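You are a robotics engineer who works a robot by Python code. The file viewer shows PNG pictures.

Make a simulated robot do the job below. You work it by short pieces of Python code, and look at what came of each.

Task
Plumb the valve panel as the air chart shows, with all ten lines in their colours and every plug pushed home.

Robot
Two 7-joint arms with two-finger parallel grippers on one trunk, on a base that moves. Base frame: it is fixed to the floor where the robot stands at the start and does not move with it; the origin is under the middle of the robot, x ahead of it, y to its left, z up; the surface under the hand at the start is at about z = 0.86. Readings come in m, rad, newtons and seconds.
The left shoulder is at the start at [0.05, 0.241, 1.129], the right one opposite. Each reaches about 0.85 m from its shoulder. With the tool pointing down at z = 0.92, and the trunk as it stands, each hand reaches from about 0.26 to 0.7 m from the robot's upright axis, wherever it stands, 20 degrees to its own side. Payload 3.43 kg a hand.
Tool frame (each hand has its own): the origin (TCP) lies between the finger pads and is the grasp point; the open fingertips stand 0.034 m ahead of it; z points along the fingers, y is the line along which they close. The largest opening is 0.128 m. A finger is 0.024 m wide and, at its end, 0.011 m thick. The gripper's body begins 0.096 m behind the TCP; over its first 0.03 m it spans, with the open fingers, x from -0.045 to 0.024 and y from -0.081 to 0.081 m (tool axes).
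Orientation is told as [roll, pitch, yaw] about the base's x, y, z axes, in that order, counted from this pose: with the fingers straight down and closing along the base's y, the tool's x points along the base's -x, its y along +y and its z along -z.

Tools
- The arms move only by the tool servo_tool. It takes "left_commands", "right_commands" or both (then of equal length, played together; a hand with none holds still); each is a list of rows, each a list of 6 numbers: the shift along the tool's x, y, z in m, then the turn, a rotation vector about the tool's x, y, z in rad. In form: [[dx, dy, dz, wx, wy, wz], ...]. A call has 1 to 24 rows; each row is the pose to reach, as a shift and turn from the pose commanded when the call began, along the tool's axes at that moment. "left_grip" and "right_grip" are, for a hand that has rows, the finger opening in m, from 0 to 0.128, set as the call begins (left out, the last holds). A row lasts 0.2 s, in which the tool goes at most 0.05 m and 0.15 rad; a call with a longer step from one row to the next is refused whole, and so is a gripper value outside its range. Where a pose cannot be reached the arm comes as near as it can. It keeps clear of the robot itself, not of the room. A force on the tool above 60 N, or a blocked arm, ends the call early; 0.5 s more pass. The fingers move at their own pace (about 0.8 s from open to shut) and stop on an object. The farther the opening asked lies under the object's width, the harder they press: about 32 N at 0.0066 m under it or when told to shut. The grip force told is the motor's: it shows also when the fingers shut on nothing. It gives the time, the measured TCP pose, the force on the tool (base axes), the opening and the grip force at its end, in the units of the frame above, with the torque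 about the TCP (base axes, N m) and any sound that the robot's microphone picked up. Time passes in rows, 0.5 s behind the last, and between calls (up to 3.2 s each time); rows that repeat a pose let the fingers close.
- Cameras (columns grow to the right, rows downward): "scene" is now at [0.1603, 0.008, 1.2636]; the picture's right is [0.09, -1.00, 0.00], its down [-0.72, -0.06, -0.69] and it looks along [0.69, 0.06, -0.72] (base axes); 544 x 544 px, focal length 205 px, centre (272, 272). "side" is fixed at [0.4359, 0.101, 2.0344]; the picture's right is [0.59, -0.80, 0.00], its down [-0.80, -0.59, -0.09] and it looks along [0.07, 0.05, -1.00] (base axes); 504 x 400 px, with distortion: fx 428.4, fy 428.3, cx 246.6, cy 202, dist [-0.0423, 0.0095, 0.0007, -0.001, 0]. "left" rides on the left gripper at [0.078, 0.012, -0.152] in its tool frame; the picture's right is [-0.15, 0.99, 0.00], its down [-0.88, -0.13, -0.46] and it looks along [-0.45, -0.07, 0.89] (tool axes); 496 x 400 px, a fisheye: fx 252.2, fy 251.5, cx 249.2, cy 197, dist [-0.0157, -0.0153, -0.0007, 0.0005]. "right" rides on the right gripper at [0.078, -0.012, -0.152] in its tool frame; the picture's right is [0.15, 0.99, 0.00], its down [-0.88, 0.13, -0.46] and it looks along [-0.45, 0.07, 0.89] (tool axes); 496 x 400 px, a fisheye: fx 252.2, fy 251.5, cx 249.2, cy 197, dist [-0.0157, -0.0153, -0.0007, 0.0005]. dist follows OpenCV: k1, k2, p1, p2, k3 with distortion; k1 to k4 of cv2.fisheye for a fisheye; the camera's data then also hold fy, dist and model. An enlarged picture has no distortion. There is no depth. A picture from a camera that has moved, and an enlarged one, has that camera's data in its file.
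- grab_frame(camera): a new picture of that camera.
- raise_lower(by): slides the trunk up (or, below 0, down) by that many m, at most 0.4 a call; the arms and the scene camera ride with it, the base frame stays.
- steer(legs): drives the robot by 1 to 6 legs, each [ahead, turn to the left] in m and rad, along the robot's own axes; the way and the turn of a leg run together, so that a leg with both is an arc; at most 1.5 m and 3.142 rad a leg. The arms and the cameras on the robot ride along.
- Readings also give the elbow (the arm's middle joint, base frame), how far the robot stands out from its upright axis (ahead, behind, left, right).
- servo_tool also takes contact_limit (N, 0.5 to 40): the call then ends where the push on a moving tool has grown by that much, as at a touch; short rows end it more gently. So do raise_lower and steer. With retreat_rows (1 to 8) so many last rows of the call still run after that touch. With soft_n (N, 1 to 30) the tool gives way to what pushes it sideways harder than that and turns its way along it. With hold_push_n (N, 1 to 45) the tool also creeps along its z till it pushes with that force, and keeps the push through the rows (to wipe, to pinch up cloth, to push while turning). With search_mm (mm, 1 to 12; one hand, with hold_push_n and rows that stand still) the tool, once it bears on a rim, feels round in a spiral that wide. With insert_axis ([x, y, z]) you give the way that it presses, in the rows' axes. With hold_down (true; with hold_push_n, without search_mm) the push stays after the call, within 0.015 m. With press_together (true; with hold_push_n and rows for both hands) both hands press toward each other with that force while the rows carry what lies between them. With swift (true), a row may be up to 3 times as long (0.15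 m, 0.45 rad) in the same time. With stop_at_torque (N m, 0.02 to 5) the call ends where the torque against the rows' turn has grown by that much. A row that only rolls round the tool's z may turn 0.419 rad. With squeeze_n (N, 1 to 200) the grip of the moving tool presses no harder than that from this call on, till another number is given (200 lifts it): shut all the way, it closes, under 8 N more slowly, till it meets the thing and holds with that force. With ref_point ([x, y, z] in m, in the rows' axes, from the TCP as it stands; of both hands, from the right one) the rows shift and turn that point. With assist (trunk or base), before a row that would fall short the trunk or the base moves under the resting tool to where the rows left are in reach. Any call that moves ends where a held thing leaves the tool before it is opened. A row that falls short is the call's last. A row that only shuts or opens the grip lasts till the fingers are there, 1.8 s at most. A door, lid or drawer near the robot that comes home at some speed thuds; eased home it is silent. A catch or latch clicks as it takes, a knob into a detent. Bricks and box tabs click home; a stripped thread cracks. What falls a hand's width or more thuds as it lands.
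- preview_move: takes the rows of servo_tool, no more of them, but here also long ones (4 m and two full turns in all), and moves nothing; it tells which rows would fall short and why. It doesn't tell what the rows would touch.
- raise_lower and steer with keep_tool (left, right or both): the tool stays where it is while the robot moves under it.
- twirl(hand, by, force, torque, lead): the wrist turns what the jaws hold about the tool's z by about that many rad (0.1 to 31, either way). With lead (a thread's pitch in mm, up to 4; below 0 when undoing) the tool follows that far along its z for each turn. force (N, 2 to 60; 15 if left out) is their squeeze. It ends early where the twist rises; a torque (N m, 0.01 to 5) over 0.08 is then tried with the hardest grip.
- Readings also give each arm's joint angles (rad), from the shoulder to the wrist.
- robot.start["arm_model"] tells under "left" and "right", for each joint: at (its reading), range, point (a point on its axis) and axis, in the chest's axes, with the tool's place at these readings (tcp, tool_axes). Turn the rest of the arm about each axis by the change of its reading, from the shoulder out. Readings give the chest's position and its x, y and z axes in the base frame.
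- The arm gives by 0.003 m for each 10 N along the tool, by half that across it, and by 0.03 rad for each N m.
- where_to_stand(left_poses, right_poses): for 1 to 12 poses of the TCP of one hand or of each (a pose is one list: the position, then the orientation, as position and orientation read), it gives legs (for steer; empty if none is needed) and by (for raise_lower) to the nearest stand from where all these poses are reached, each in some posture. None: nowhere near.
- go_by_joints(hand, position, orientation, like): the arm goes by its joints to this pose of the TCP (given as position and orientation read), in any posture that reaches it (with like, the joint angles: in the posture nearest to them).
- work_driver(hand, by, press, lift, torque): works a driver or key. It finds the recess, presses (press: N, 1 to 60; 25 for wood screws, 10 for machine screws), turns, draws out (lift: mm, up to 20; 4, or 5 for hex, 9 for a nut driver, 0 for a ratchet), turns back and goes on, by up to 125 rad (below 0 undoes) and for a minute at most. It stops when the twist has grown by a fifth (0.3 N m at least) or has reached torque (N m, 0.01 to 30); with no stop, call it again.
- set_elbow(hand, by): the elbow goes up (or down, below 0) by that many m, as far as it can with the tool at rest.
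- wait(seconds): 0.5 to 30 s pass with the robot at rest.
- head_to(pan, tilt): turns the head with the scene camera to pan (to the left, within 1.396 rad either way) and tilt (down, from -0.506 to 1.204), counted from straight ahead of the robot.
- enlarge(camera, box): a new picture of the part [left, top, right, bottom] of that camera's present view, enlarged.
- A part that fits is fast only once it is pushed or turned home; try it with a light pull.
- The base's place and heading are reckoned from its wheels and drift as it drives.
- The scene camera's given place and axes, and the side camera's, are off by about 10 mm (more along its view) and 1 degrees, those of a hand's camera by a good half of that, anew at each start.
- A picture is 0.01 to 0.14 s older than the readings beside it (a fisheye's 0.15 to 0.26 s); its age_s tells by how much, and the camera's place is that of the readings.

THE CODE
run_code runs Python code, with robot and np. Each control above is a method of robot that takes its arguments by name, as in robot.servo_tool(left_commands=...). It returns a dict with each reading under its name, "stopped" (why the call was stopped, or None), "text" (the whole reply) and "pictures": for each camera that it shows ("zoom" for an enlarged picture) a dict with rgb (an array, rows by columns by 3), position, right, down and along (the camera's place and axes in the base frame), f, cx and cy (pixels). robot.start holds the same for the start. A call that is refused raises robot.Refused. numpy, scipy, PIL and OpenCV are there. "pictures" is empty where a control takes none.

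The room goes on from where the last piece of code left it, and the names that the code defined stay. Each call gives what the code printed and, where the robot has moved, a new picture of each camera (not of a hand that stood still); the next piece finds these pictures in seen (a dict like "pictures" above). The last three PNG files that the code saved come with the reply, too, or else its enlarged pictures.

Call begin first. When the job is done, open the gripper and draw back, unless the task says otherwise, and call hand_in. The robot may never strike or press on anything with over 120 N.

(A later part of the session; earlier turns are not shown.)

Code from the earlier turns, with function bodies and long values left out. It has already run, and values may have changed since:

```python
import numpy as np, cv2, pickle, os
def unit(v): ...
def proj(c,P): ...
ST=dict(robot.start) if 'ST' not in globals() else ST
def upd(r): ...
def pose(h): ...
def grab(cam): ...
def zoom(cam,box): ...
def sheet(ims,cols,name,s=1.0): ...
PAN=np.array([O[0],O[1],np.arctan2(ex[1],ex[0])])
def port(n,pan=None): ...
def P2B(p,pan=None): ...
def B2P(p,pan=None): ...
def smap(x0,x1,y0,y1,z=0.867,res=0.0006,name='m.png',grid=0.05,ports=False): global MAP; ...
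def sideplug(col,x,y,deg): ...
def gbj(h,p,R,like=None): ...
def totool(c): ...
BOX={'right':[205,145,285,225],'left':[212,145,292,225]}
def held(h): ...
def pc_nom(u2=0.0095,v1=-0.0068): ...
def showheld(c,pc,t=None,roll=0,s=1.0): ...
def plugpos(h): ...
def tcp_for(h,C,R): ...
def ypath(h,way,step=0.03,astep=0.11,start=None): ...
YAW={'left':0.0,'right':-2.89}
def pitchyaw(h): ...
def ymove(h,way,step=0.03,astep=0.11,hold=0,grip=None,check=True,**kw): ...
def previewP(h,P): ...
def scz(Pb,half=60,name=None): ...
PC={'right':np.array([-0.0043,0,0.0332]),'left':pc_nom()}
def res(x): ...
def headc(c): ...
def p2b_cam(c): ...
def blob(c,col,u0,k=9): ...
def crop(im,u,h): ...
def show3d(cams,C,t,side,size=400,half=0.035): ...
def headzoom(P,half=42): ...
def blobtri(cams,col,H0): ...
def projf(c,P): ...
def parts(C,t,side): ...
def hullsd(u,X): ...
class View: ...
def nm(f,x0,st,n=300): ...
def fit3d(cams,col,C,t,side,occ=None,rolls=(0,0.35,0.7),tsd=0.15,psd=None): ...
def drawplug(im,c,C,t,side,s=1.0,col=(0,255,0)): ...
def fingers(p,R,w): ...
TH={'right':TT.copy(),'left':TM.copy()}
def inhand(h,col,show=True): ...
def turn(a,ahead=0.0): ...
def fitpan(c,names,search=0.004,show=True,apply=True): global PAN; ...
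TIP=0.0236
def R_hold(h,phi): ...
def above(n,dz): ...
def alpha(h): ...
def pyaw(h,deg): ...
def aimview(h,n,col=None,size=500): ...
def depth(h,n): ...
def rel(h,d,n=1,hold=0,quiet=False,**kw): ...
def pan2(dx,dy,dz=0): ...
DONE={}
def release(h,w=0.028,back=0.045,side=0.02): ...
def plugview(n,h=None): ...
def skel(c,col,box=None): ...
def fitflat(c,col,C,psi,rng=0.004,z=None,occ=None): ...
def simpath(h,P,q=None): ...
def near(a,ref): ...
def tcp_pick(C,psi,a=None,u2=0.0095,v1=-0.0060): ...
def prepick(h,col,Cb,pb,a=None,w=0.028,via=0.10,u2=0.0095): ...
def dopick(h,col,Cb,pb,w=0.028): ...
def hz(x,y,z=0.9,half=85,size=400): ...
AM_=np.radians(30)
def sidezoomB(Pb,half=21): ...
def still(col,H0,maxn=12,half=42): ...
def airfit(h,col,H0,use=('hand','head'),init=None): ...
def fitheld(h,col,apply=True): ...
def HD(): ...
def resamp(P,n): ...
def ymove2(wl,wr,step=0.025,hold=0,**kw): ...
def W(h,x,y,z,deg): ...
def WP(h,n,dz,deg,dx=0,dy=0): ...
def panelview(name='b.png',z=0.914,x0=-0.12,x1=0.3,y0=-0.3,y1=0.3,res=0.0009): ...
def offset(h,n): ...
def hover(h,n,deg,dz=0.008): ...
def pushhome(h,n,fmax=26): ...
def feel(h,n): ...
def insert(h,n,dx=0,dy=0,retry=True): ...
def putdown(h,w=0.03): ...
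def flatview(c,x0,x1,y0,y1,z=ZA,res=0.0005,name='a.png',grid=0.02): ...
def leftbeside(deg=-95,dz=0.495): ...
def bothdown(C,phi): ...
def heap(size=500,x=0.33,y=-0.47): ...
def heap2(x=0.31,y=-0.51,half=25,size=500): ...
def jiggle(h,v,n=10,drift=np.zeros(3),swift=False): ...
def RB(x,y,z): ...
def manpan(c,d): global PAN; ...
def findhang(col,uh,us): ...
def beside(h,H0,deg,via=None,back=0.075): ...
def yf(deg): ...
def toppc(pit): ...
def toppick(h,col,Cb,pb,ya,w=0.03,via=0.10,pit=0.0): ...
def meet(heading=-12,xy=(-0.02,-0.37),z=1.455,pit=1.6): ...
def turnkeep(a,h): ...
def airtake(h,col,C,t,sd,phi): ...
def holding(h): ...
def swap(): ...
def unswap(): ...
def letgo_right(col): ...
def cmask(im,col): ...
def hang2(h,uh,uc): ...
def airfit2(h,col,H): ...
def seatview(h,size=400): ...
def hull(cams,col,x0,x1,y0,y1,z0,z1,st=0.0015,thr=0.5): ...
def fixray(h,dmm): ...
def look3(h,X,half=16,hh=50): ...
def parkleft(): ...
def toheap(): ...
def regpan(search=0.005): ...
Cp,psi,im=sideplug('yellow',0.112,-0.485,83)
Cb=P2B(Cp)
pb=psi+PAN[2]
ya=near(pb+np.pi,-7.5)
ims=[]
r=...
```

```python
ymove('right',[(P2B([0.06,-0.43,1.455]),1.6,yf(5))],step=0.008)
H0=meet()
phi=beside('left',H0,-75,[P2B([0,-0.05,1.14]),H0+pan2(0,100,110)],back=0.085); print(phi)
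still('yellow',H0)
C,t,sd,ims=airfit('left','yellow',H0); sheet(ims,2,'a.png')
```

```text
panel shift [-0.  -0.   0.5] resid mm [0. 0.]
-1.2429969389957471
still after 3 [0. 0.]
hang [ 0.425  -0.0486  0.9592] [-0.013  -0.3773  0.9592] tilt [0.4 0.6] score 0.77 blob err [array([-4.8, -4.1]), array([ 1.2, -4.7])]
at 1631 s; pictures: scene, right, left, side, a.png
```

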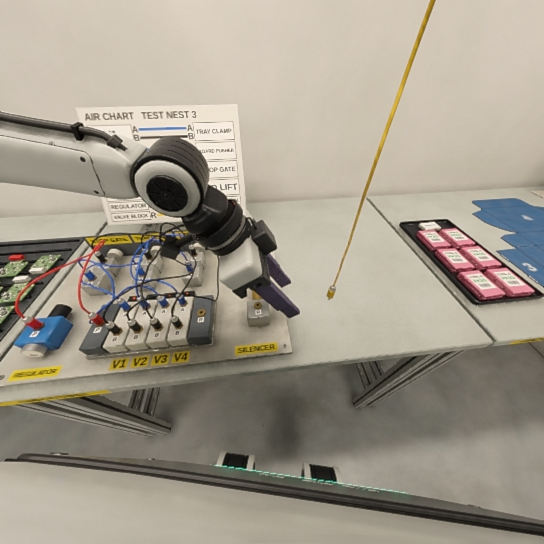

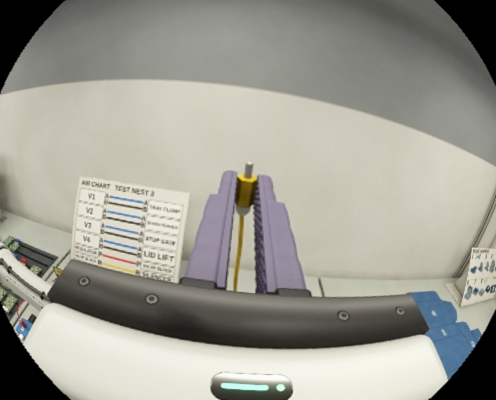

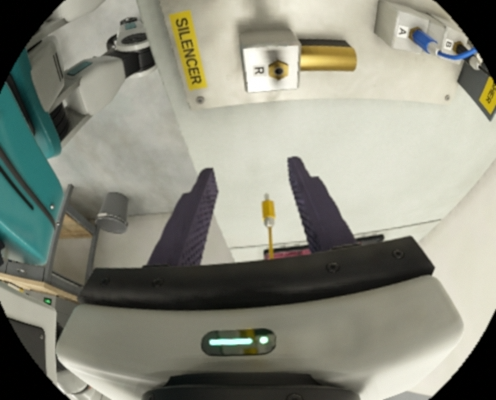

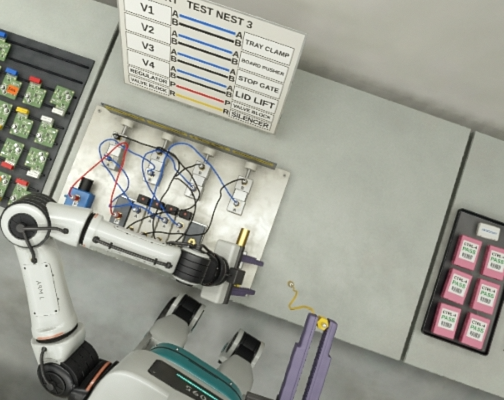

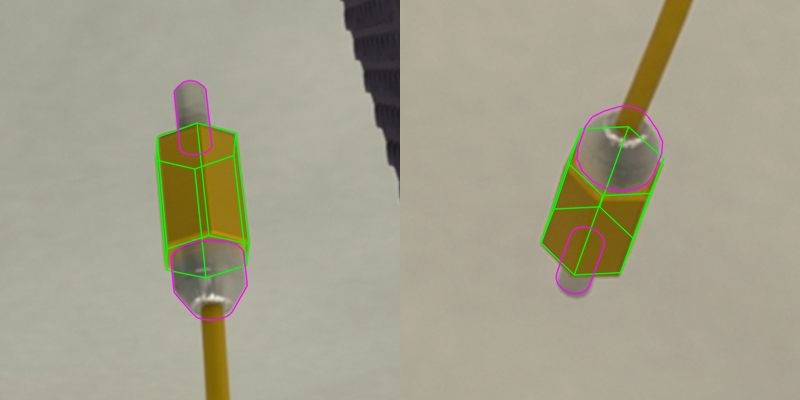

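```python
ims=airtake('left','yellow',C,t,sd,phi); print(holding('left'),ST['left_gripper_width'],PC['left'],TH['left']); sheet(ims+[seatview('left')],3,'b.png')
if holding('left'):
    r=swap(); print(r and r['stopped'])
    if r and not r['stopped'] and holding('left'):
        C,t,sd,ims,phi=letgo_right('yellow'); sheet(ims,2,'a.png')
```

```text
between fingers: off [ 0.5 -0.6 -0.6] moved [ 0.3 -0.4  0.4] score 0.75
width 0.0137
held: along -1.0 mm, across 0.5 mm, score 0.64
True 0.0137 [0.0016 0.     0.029 ] [0.498  0.     0.8672]
None
still after 3 [0. 0.]
hang [0.4603 0.0292 0.9516] [ 0.0423 -0.3122  0.9516] tilt [-5.4  3.6] score 0.50 blob err [array([-17.9,  16.1]), array([ 4. , 18.2])]
at 1658 s; pictures: scene, right, left, side, b.png, a.png
```

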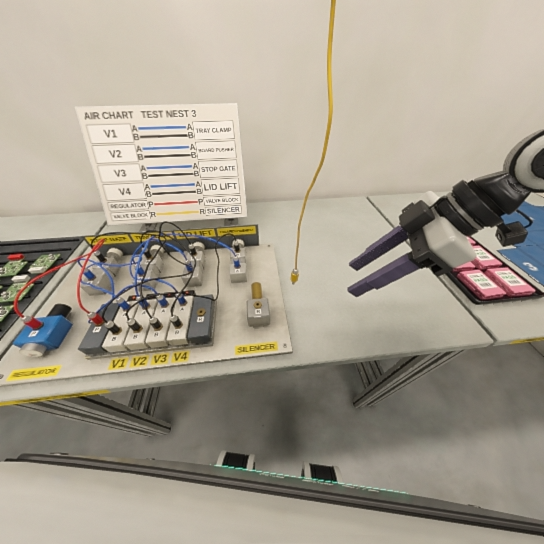

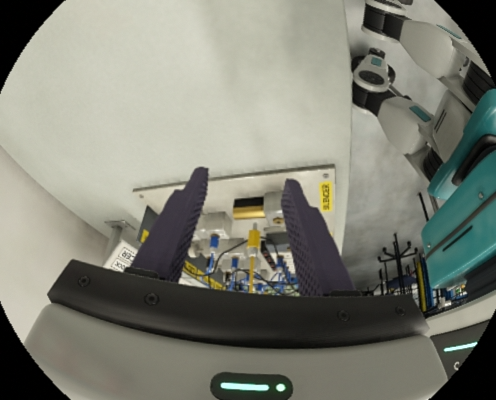

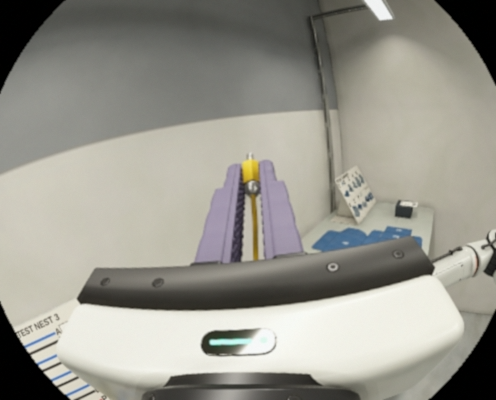

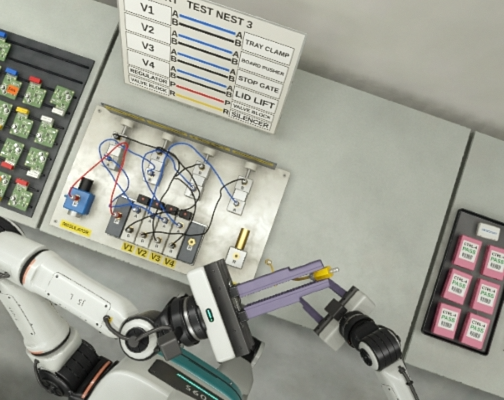

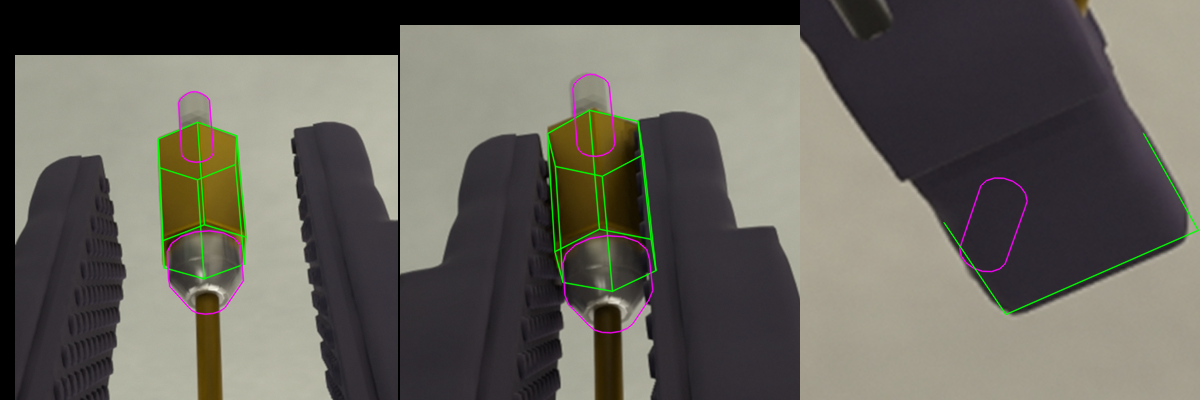

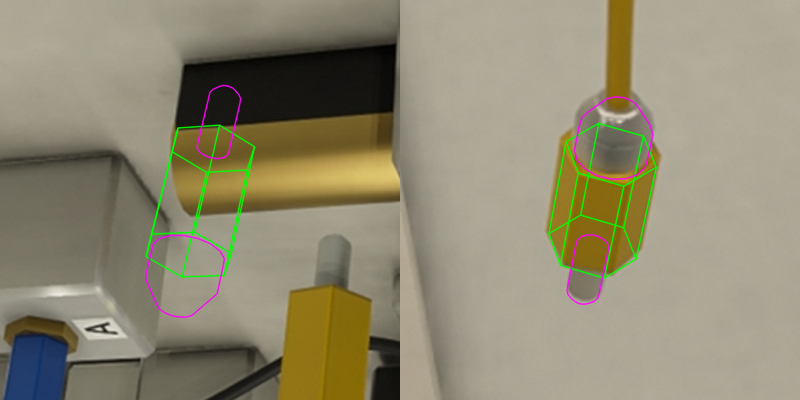

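```python
H=hang2('right',(294,278),(254,238)); print(B2P(H)); still('yellow',H,half=12)
C,t,sd,ims=airfit2('right','yellow',H); sheet(ims,2,'a.png')
```

```text
[ 0.0195 -0.3046  0.976 ]
still after 3 [0. 0.]
hang [ 0.0196 -0.3058  0.9806] tilt [-1.1  1.1] score 0.81 [ 0.4 -1.2  4.6]
at 1660 s; pictures: scene, side, a.png
```

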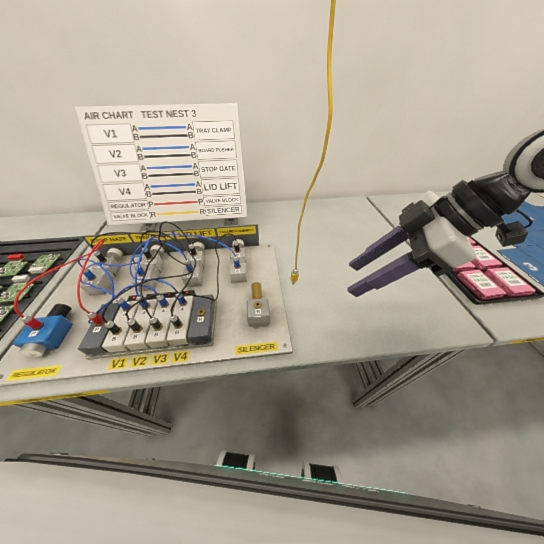

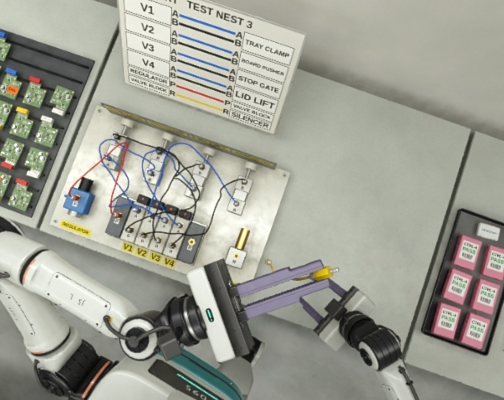

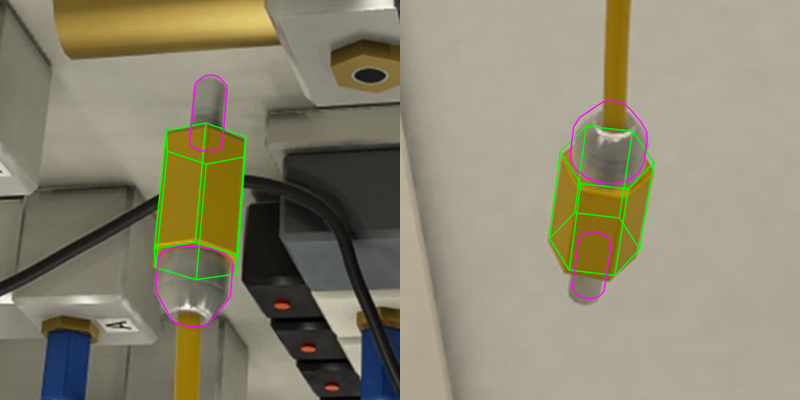

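```python
ims=airtake('right','yellow',C,t,sd,phi); print(holding('right'),ST['right_gripper_width'],PC['right'],TH['right']); sheet(ims+[seatview('right')],3,'a.png')
if holding('right'):
    r=unswap(); print(r and r['stopped'],holding('left'),holding('right'))
    turn(np.radians(8)+PAN[2]-HD()); upd(robot.head_to(pan=0.0,tilt=0.81)); regpan(0.008)
    print(B2P(plugpos('left')),B2P(plugpos('right')),np.degrees(YAW['left']-PAN[2]),np.degrees(YAW['right']-PAN[2])%360)
    for d in (-5,-12,-20):
        print(d,previewP('left',ypath('left',[W('left',-0.02,-0.10,1.04,d),WP('left','R',-0.014,d)],0.03,0.11)))
    for d in (50,70,90):
        print(d,previewP('right',ypath('right',[W('right',0.0,-0.23,1.04,d),WP('right','SIL',-0.014,d)],0.03,0.11)))
    sheet([hz(0.0,-0.15,0.93,50,600),seatview('left',600),seatview('right',600)],3,'b.png')
```

```text
between fingers: off [-0.9 -0.5  0.5] moved [-0.1  0.1  0. ] score 0.77
width 0.0128
held: along 0.1 mm, across 0.9 mm, score 0.69
True 0.0128 [0.0018 0.     0.0302] [0.5099 0.     0.8602]
None True True
base [-0.0004, 0.0004, 0.416] in panel [-0.4086 -0.2135  0.    ] 7.9 None
panel shift [ 0.5 -0.4 -1. ] resid mm [0. 0.]
[ 0.0646 -0.0157  1.1303] [ 0.1069 -0.3112  1.1185] -72.15844346870752 93.03590618681255
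-5 None
-12 None
-20 None
50 None
70 None
90 None
at 1677 s; pictures: scene, right, left, side, a.png, b.png
```

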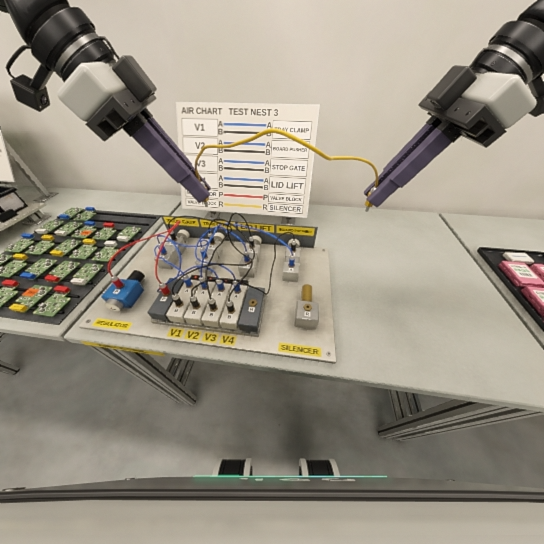

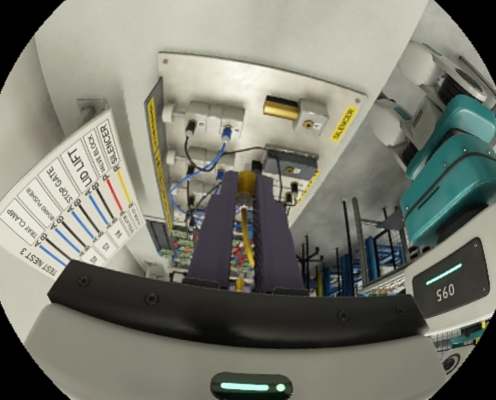

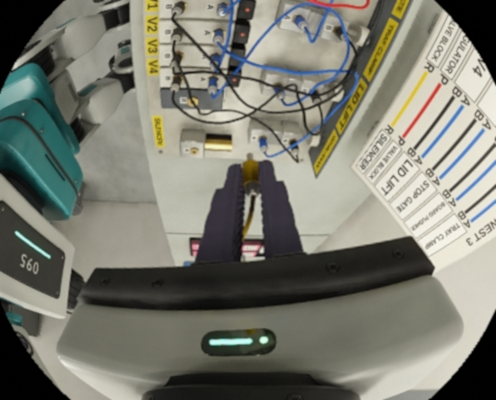

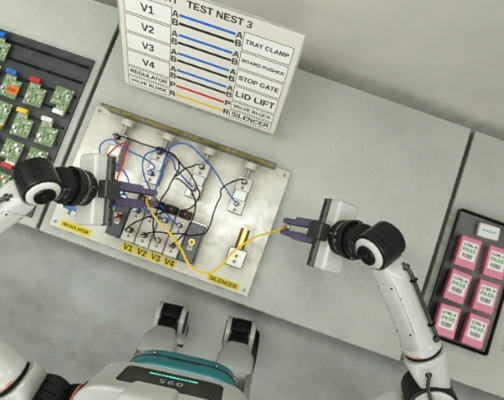

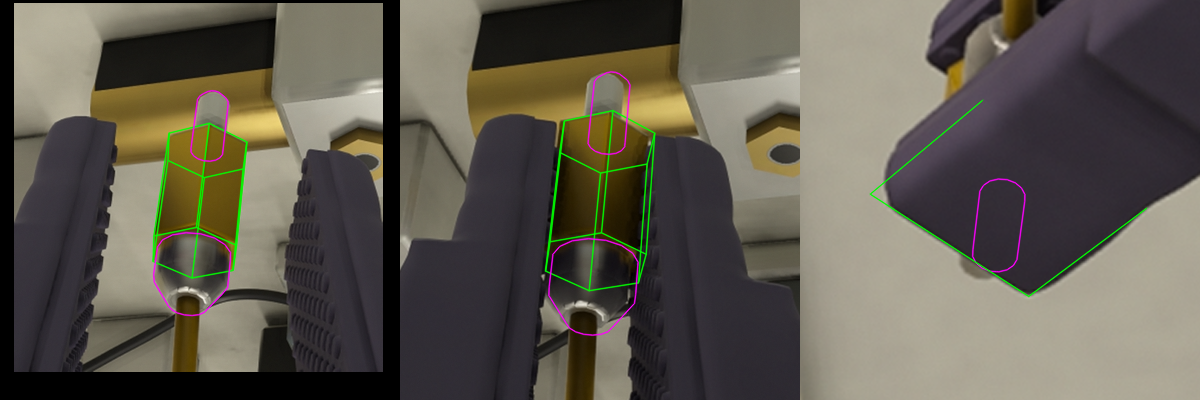

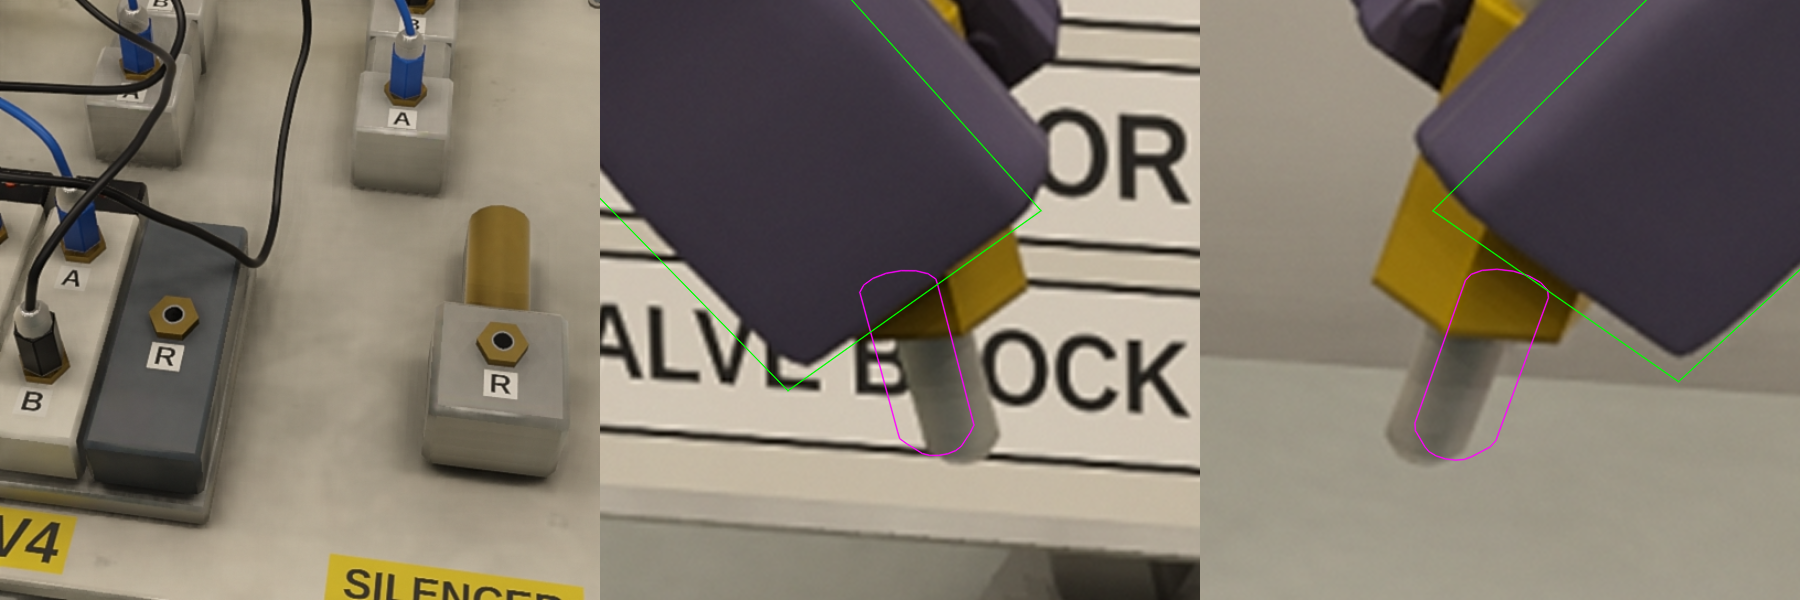

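```python
for h,sy,s_ in (('left',0.012,0.0013),('right',-0.012,0.002)):
    ray=unit(np.array([0.078,sy,-0.152])-(PC[h]+TIP*TH[h])); PC[h]=PC[h]-s_*ray; PC[h][1]=0
PC['right'][1]=-0.0005
r=ymove2([W('left',0.0,-0.06,1.10,-30),W('left',-0.025,-0.10,1.03,-10)],[W('right',0.10,-0.36,1.10,75),W('right',0.10,-0.38,1.06,70)])
r=ymove('left',[WP('left','R',0.02,-10,-18,0)],step=0.015,contact_limit=6)
ims=hover('left','R',-10,dz=0.005) or []
sheet(ims+[seatview('left',400)],3,'a.png')
```

```text
offset [-0.7  0.9  6.2] port seen off [0.8 0.6]
offset [ 0.  -0.2  5.7] port seen off [ 0.6 -0.2]
left R tip-port mm (panel axes) [ 0.3 -0.4  5.7] tilt deg [0.  0.5]
at 1686 s; pictures: scene, right, left, side, a.png
```

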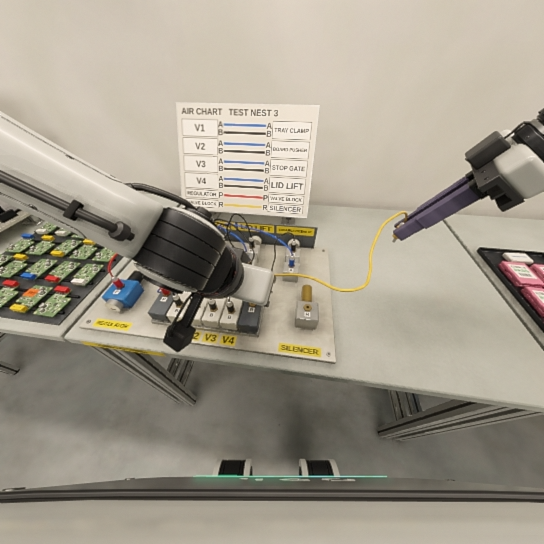

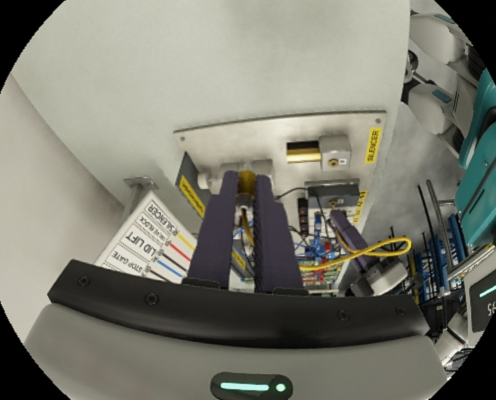

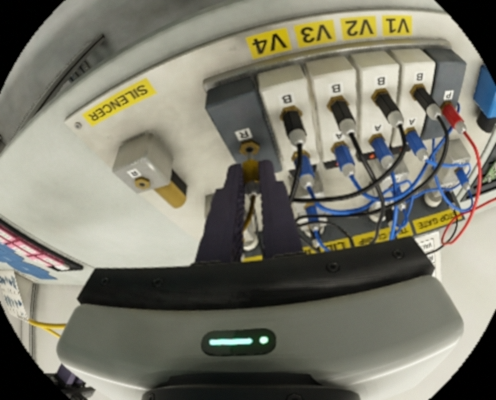

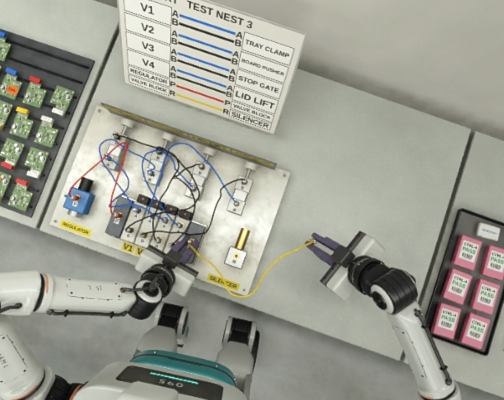

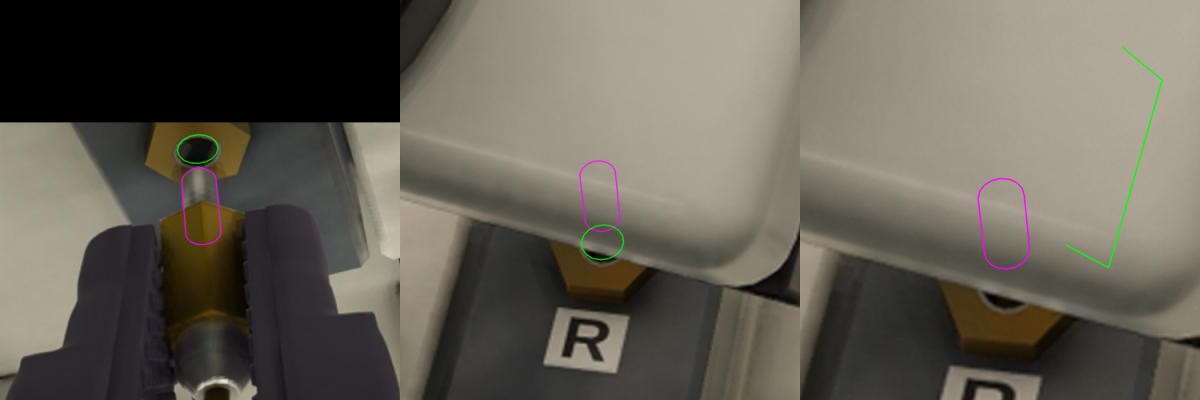

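```python
ok=insert('left','R'); print(ok)
ims=plugview('R','left')[1:]
if ok:
    release('left',0.026,back=0.04,side=0.01); rel('left',pan2(0,0,50),4)
    ymove('left',[W('left',-0.02,-0.02,1.10,-35),W('left',0.0,0.14,1.15,-55)])
    r=ymove('right',[W('right',0.03,-0.27,1.03,70),WP('right','SIL',0.02,65,0,-8)],step=0.015,contact_limit=6)
    ims+=hover('right','SIL',65,dz=0.005) or []
sheet(ims+[seatview('right',400)],4,'a.png')
```

```text
first stop: depth 3.0 stopped None [-0.3, 2.1, 0.6]
first stop: depth 1.7 stopped None [-3.5, -0.5, 0.1]
first stop: depth 3.3 stopped None [-0.3, 0.7, 0.9]
first stop: depth 4.5 stopped None [1.0, -1.0, -0.5]
in at [0.2 1.3 0. ]
push: depth 11.3 free snap [-3.  -2.6 10.3]
eased [-1.6 -3.4  0.5] depth 11.4; pull [ 1.2 -2.7 -4.2] depth 11.5
True
offset [1.7 0.9 6.6] port seen off [-1.4  0.5]
offset [0.  0.2 6. ] port seen off [0.2 0. ]
right SIL tip-port mm (panel axes) [0.2 0.2 6. ] tilt deg [-0.1 -0. ]
at 1723 s; pictures: scene, right, left, side, a.png
```

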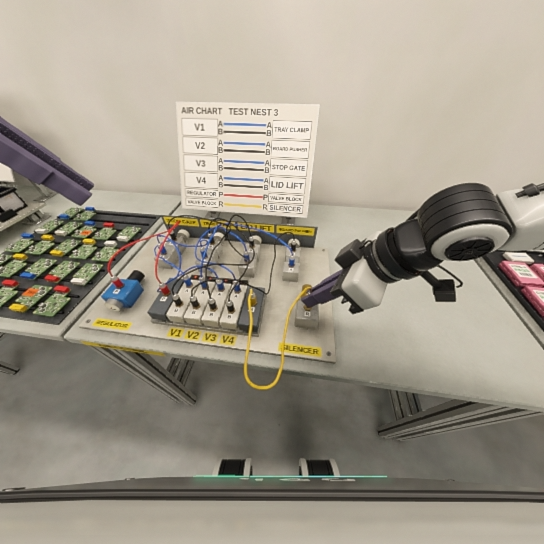

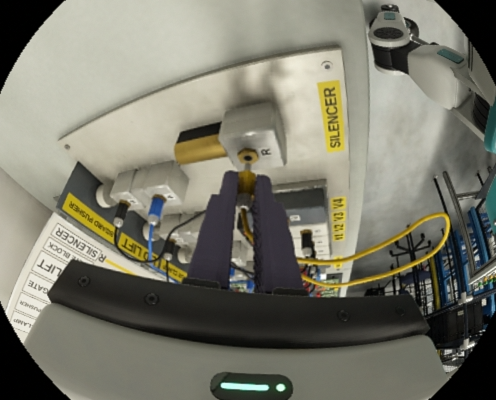

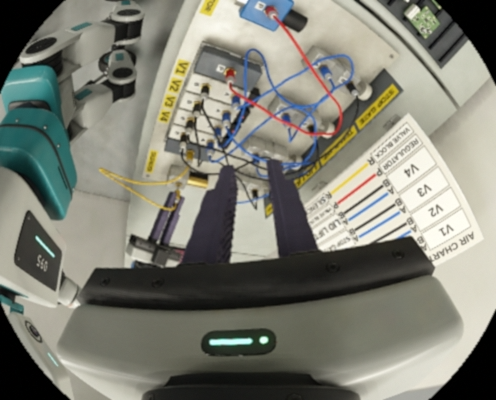

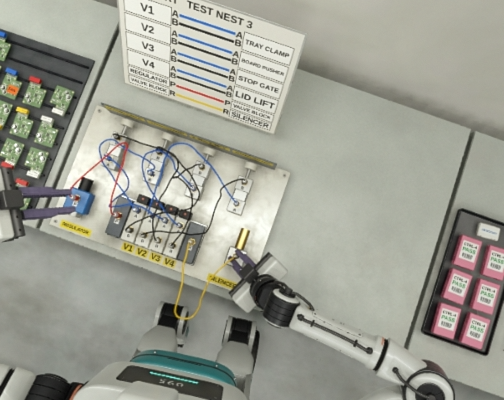

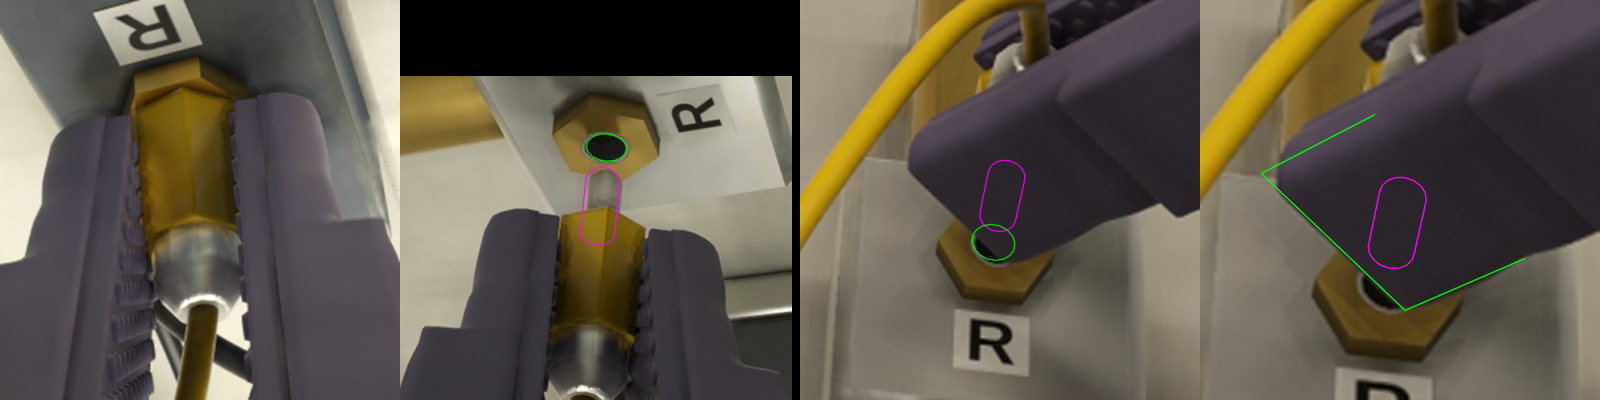

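```python
ok=insert('right','SIL'); print(ok)
ims=plugview('SIL','right')
if ok:
    release('right',0.028); rel('right',pan2(0,-80,100),6)
    panelview('b.png',x0=-0.2)
sheet(ims,2,'a.png'); print(DONE)
```

```text
first stop: depth 3.4 stopped None [1.1, -2.6, -1.4]
first stop: depth 0.5 stopped None [0.6, -1.1, 2.1]
first stop: depth 4.6 stopped None [0.2, 0.5, -1.6]
in at [-0.7 -1.4  0. ]
push: depth 11.7 free snap [-1.4 -3.3 10. ]
eased [-0.3  0.6 -0.6] depth 11.8; pull [-0.1  0.6 -9.8] depth 12.2
True
{'BPA': True, 'V2A': np.True_, 'V3A': np.True_, 'SGA': np.True_, 'V1A': np.True_, 'TCA': np.True_, 'LLA': np.True_, 'V4A': np.True_, 'TCB': np.True_, 'V1B': np.True_, 'SGB': np.True_, 'V3B': np.True_, 'BPB': np.True_, 'V2B': np.True_, 'LLB': np.True_, 'V4B': np.True_, 'REG': np.True_, 'P': np.True_, 'R': np.True_, 'SIL': np.True_}
at 1743 s; pictures: scene, right, side, b.png, a.png
```

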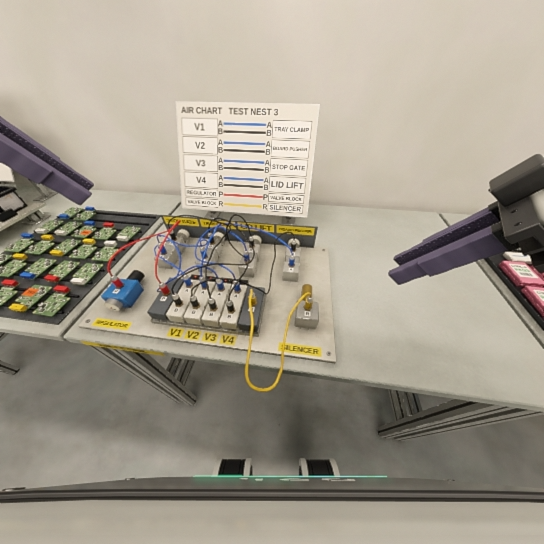

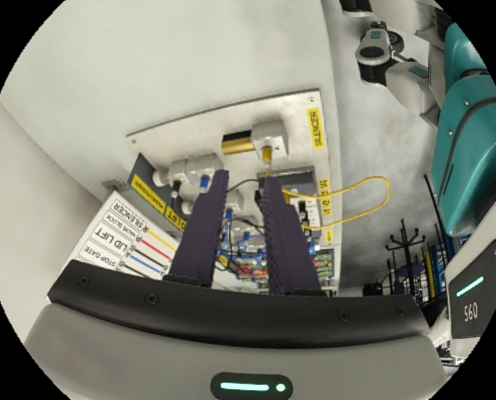

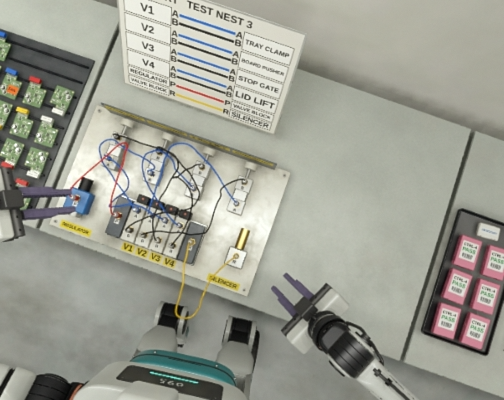

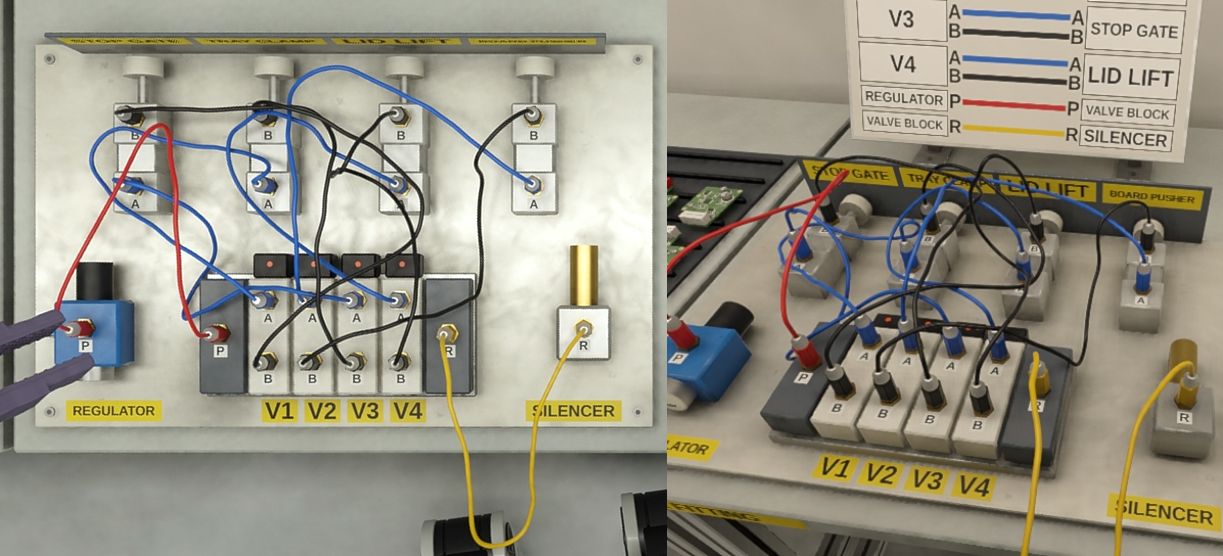

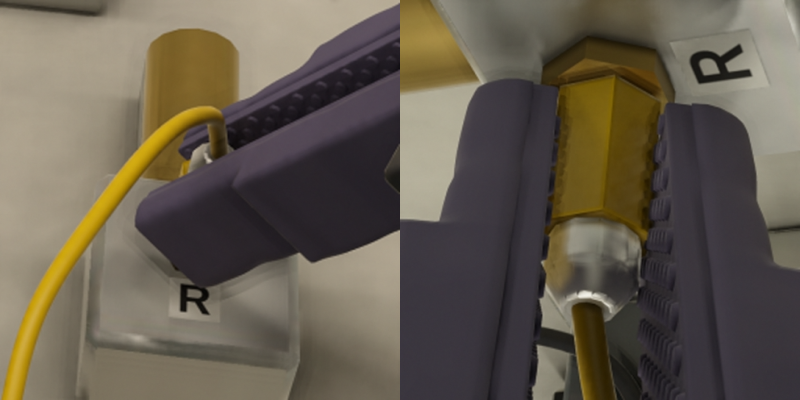

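```python
ymove('left',[(RB(0.36,0.50,1.17),-AM_,near(HD()-0.6,YAW['left']))]); ymove('right',[(RB(0.36,-0.34,1.15),-0.5,near(HD()+0.8,YAW['right']))])
names=['V1A','V2A','V3A','V4A','P','V1B','V2B','V3B','V4B','R','SGA','TCA','LLA','BPA','REG','SGB','TCB','LLB','BPB','SIL']
ims=[]
for n in names:
    X=port(n)+[0,0,0.012]; c=headzoom(X,20); ppm=c['f']/np.linalg.norm(X-c['position']); s=150/(0.028*ppm)
    im=cv2.resize(c['rgb'],None,fx=s,fy=s,interpolation=cv2.INTER_CUBIC); im=np.ascontiguousarray(crop(im,proj(c,X)[0]*s,150)); cv2.putText(im,n,(5,22),0,0.7,(255,0,255),2); ims.append(im)
sheet(ims,5,'a.png')
sheet([cv2.resize(headzoom(P2B([0.36,0,1.05]),80)['rgb'],(700,700)),cv2.resize(headzoom(P2B([0.15,0,0.93]),95)['rgb'],(700,700))],2,'b.png')
smap(-0.2,0.3,-0.3,0.3,z=0.93,res=0.0005,name='m.png',grid=0)
```

```text
at 1746 s; pictures: scene, right, left, side, a.png, b.png, m.png
```

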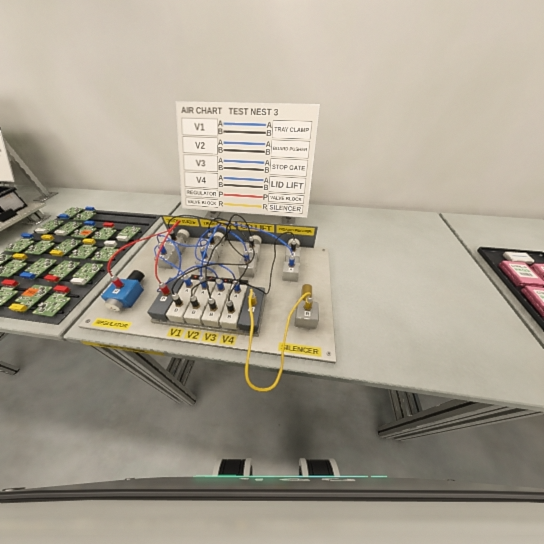

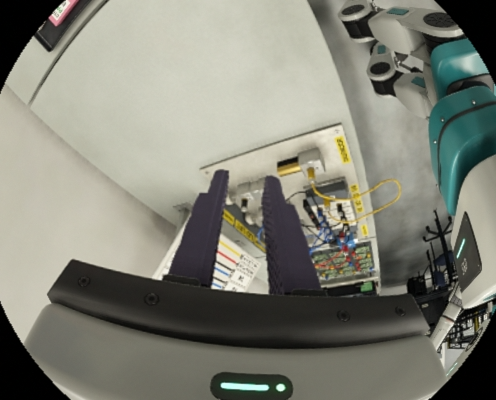

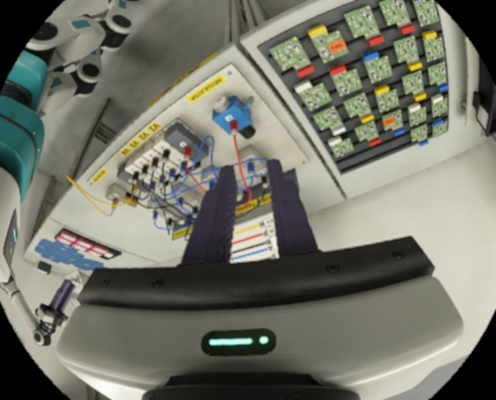

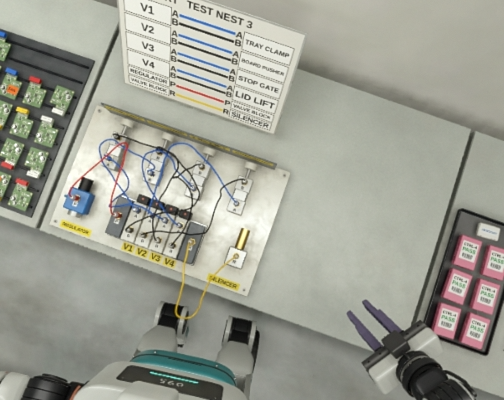

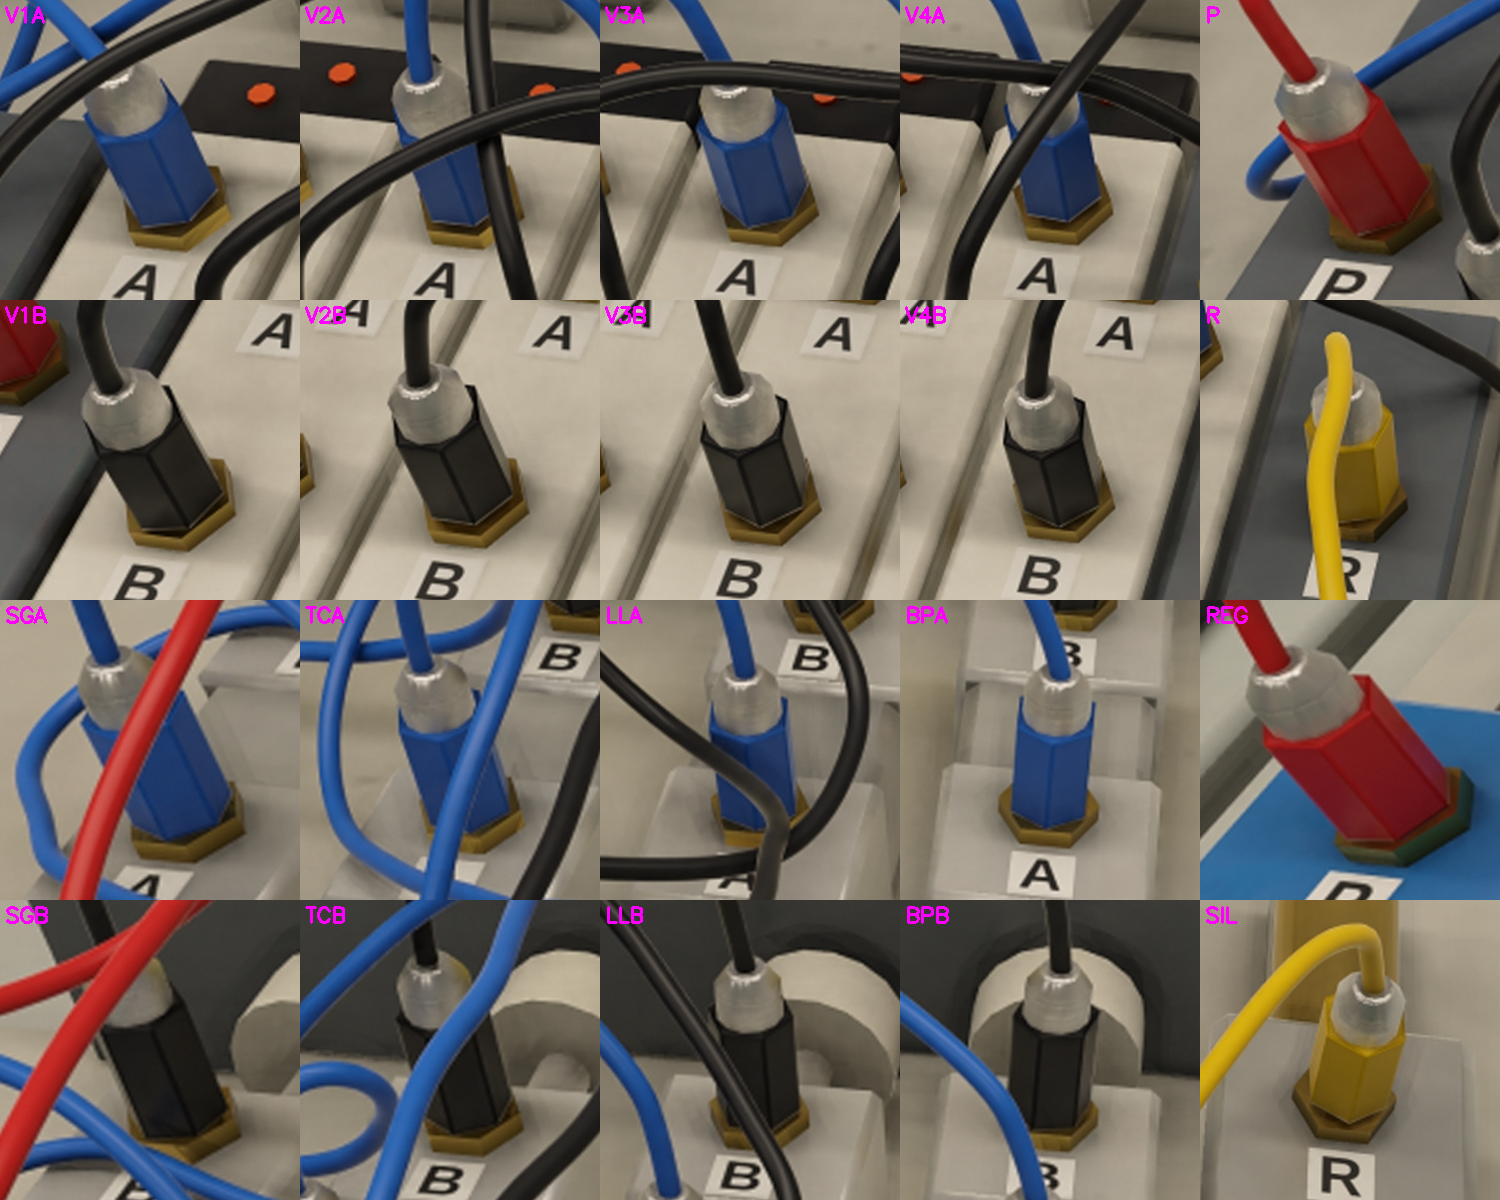

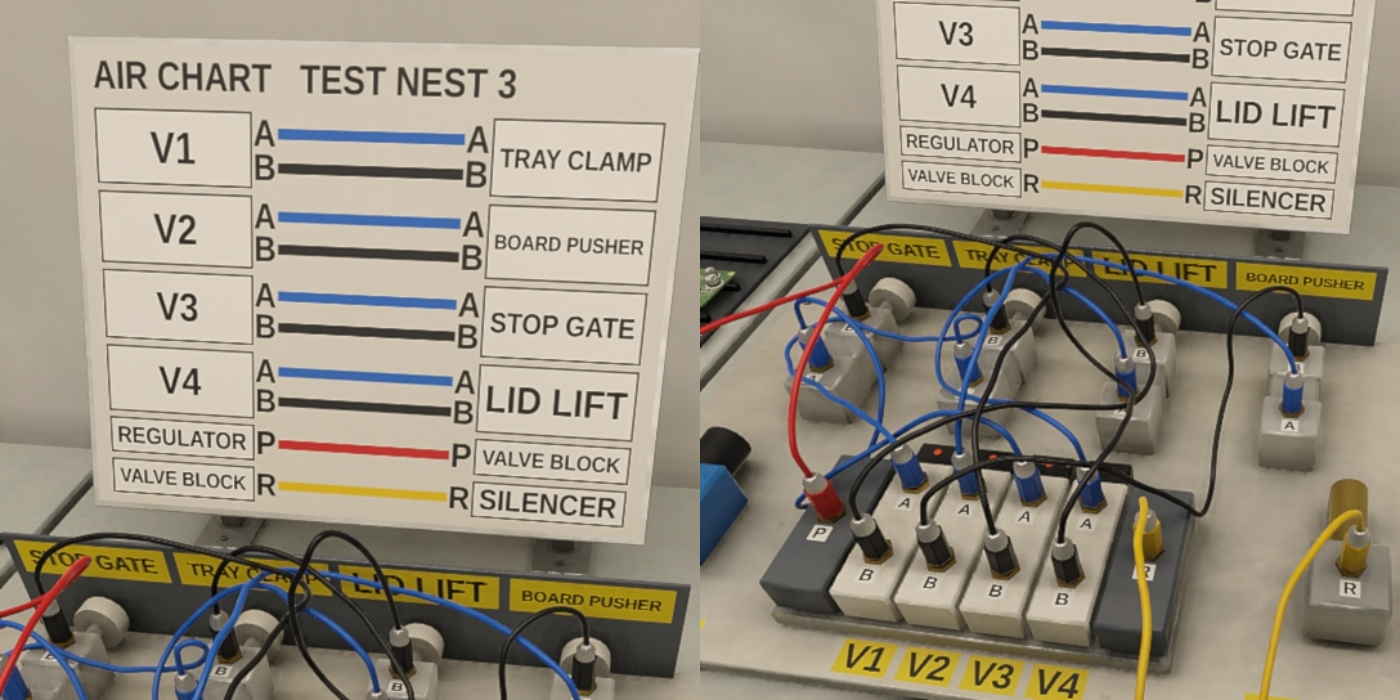

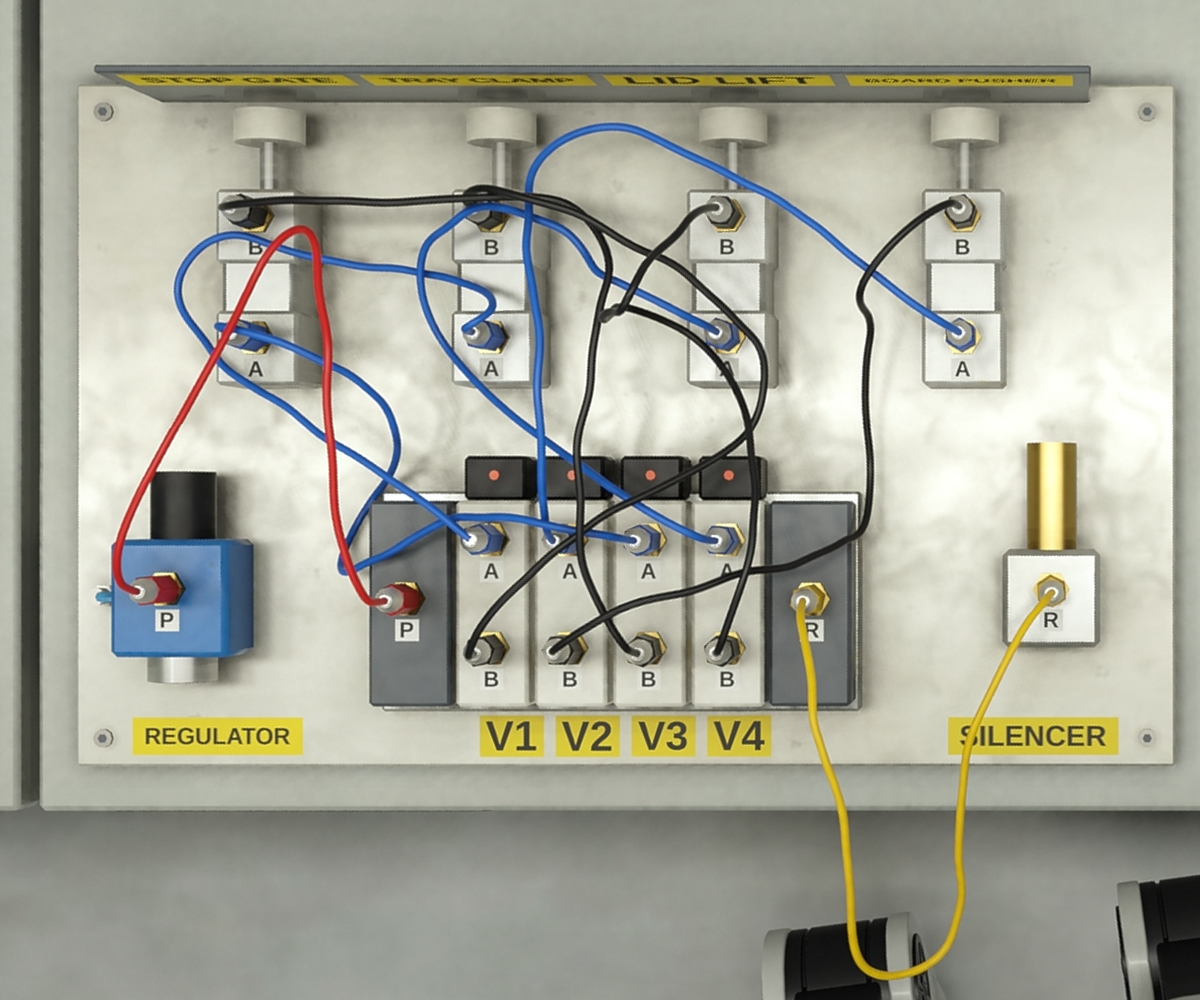

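```python
upd(robot.servo_tool(left_commands=[[0,0,0,0,0,0]]*4,right_commands=[[0,0,0,0,0,0]]*4,left_grip=0.08,right_grip=0.08)); upd(robot.wait(seconds=5))
a0=robot.start['pictures']['side']['rgb']; a1=grab('side')['rgb']
sheet([cv2.resize(a,None,fx=1.6,fy=1.6,interpolation=cv2.INTER_CUBIC) for a in (a0,a1)],2,'a.png')
print(ST['left_gripper_width'],ST['right_gripper_width'],B2P(pose('left')[0]),B2P(pose('right')[0]),ST['left_wrist_force'],ST['right_wrist_force'])
```

```text
0.0797 0.0798 [-0.1364  0.3366  1.1972] [-0.0151 -0.5118  1.1792] [-0.1, 0.6, 0.5] [0.2, 0.1, 0.4]
at 1753 s; pictures: scene, right, left, side, a.png
```

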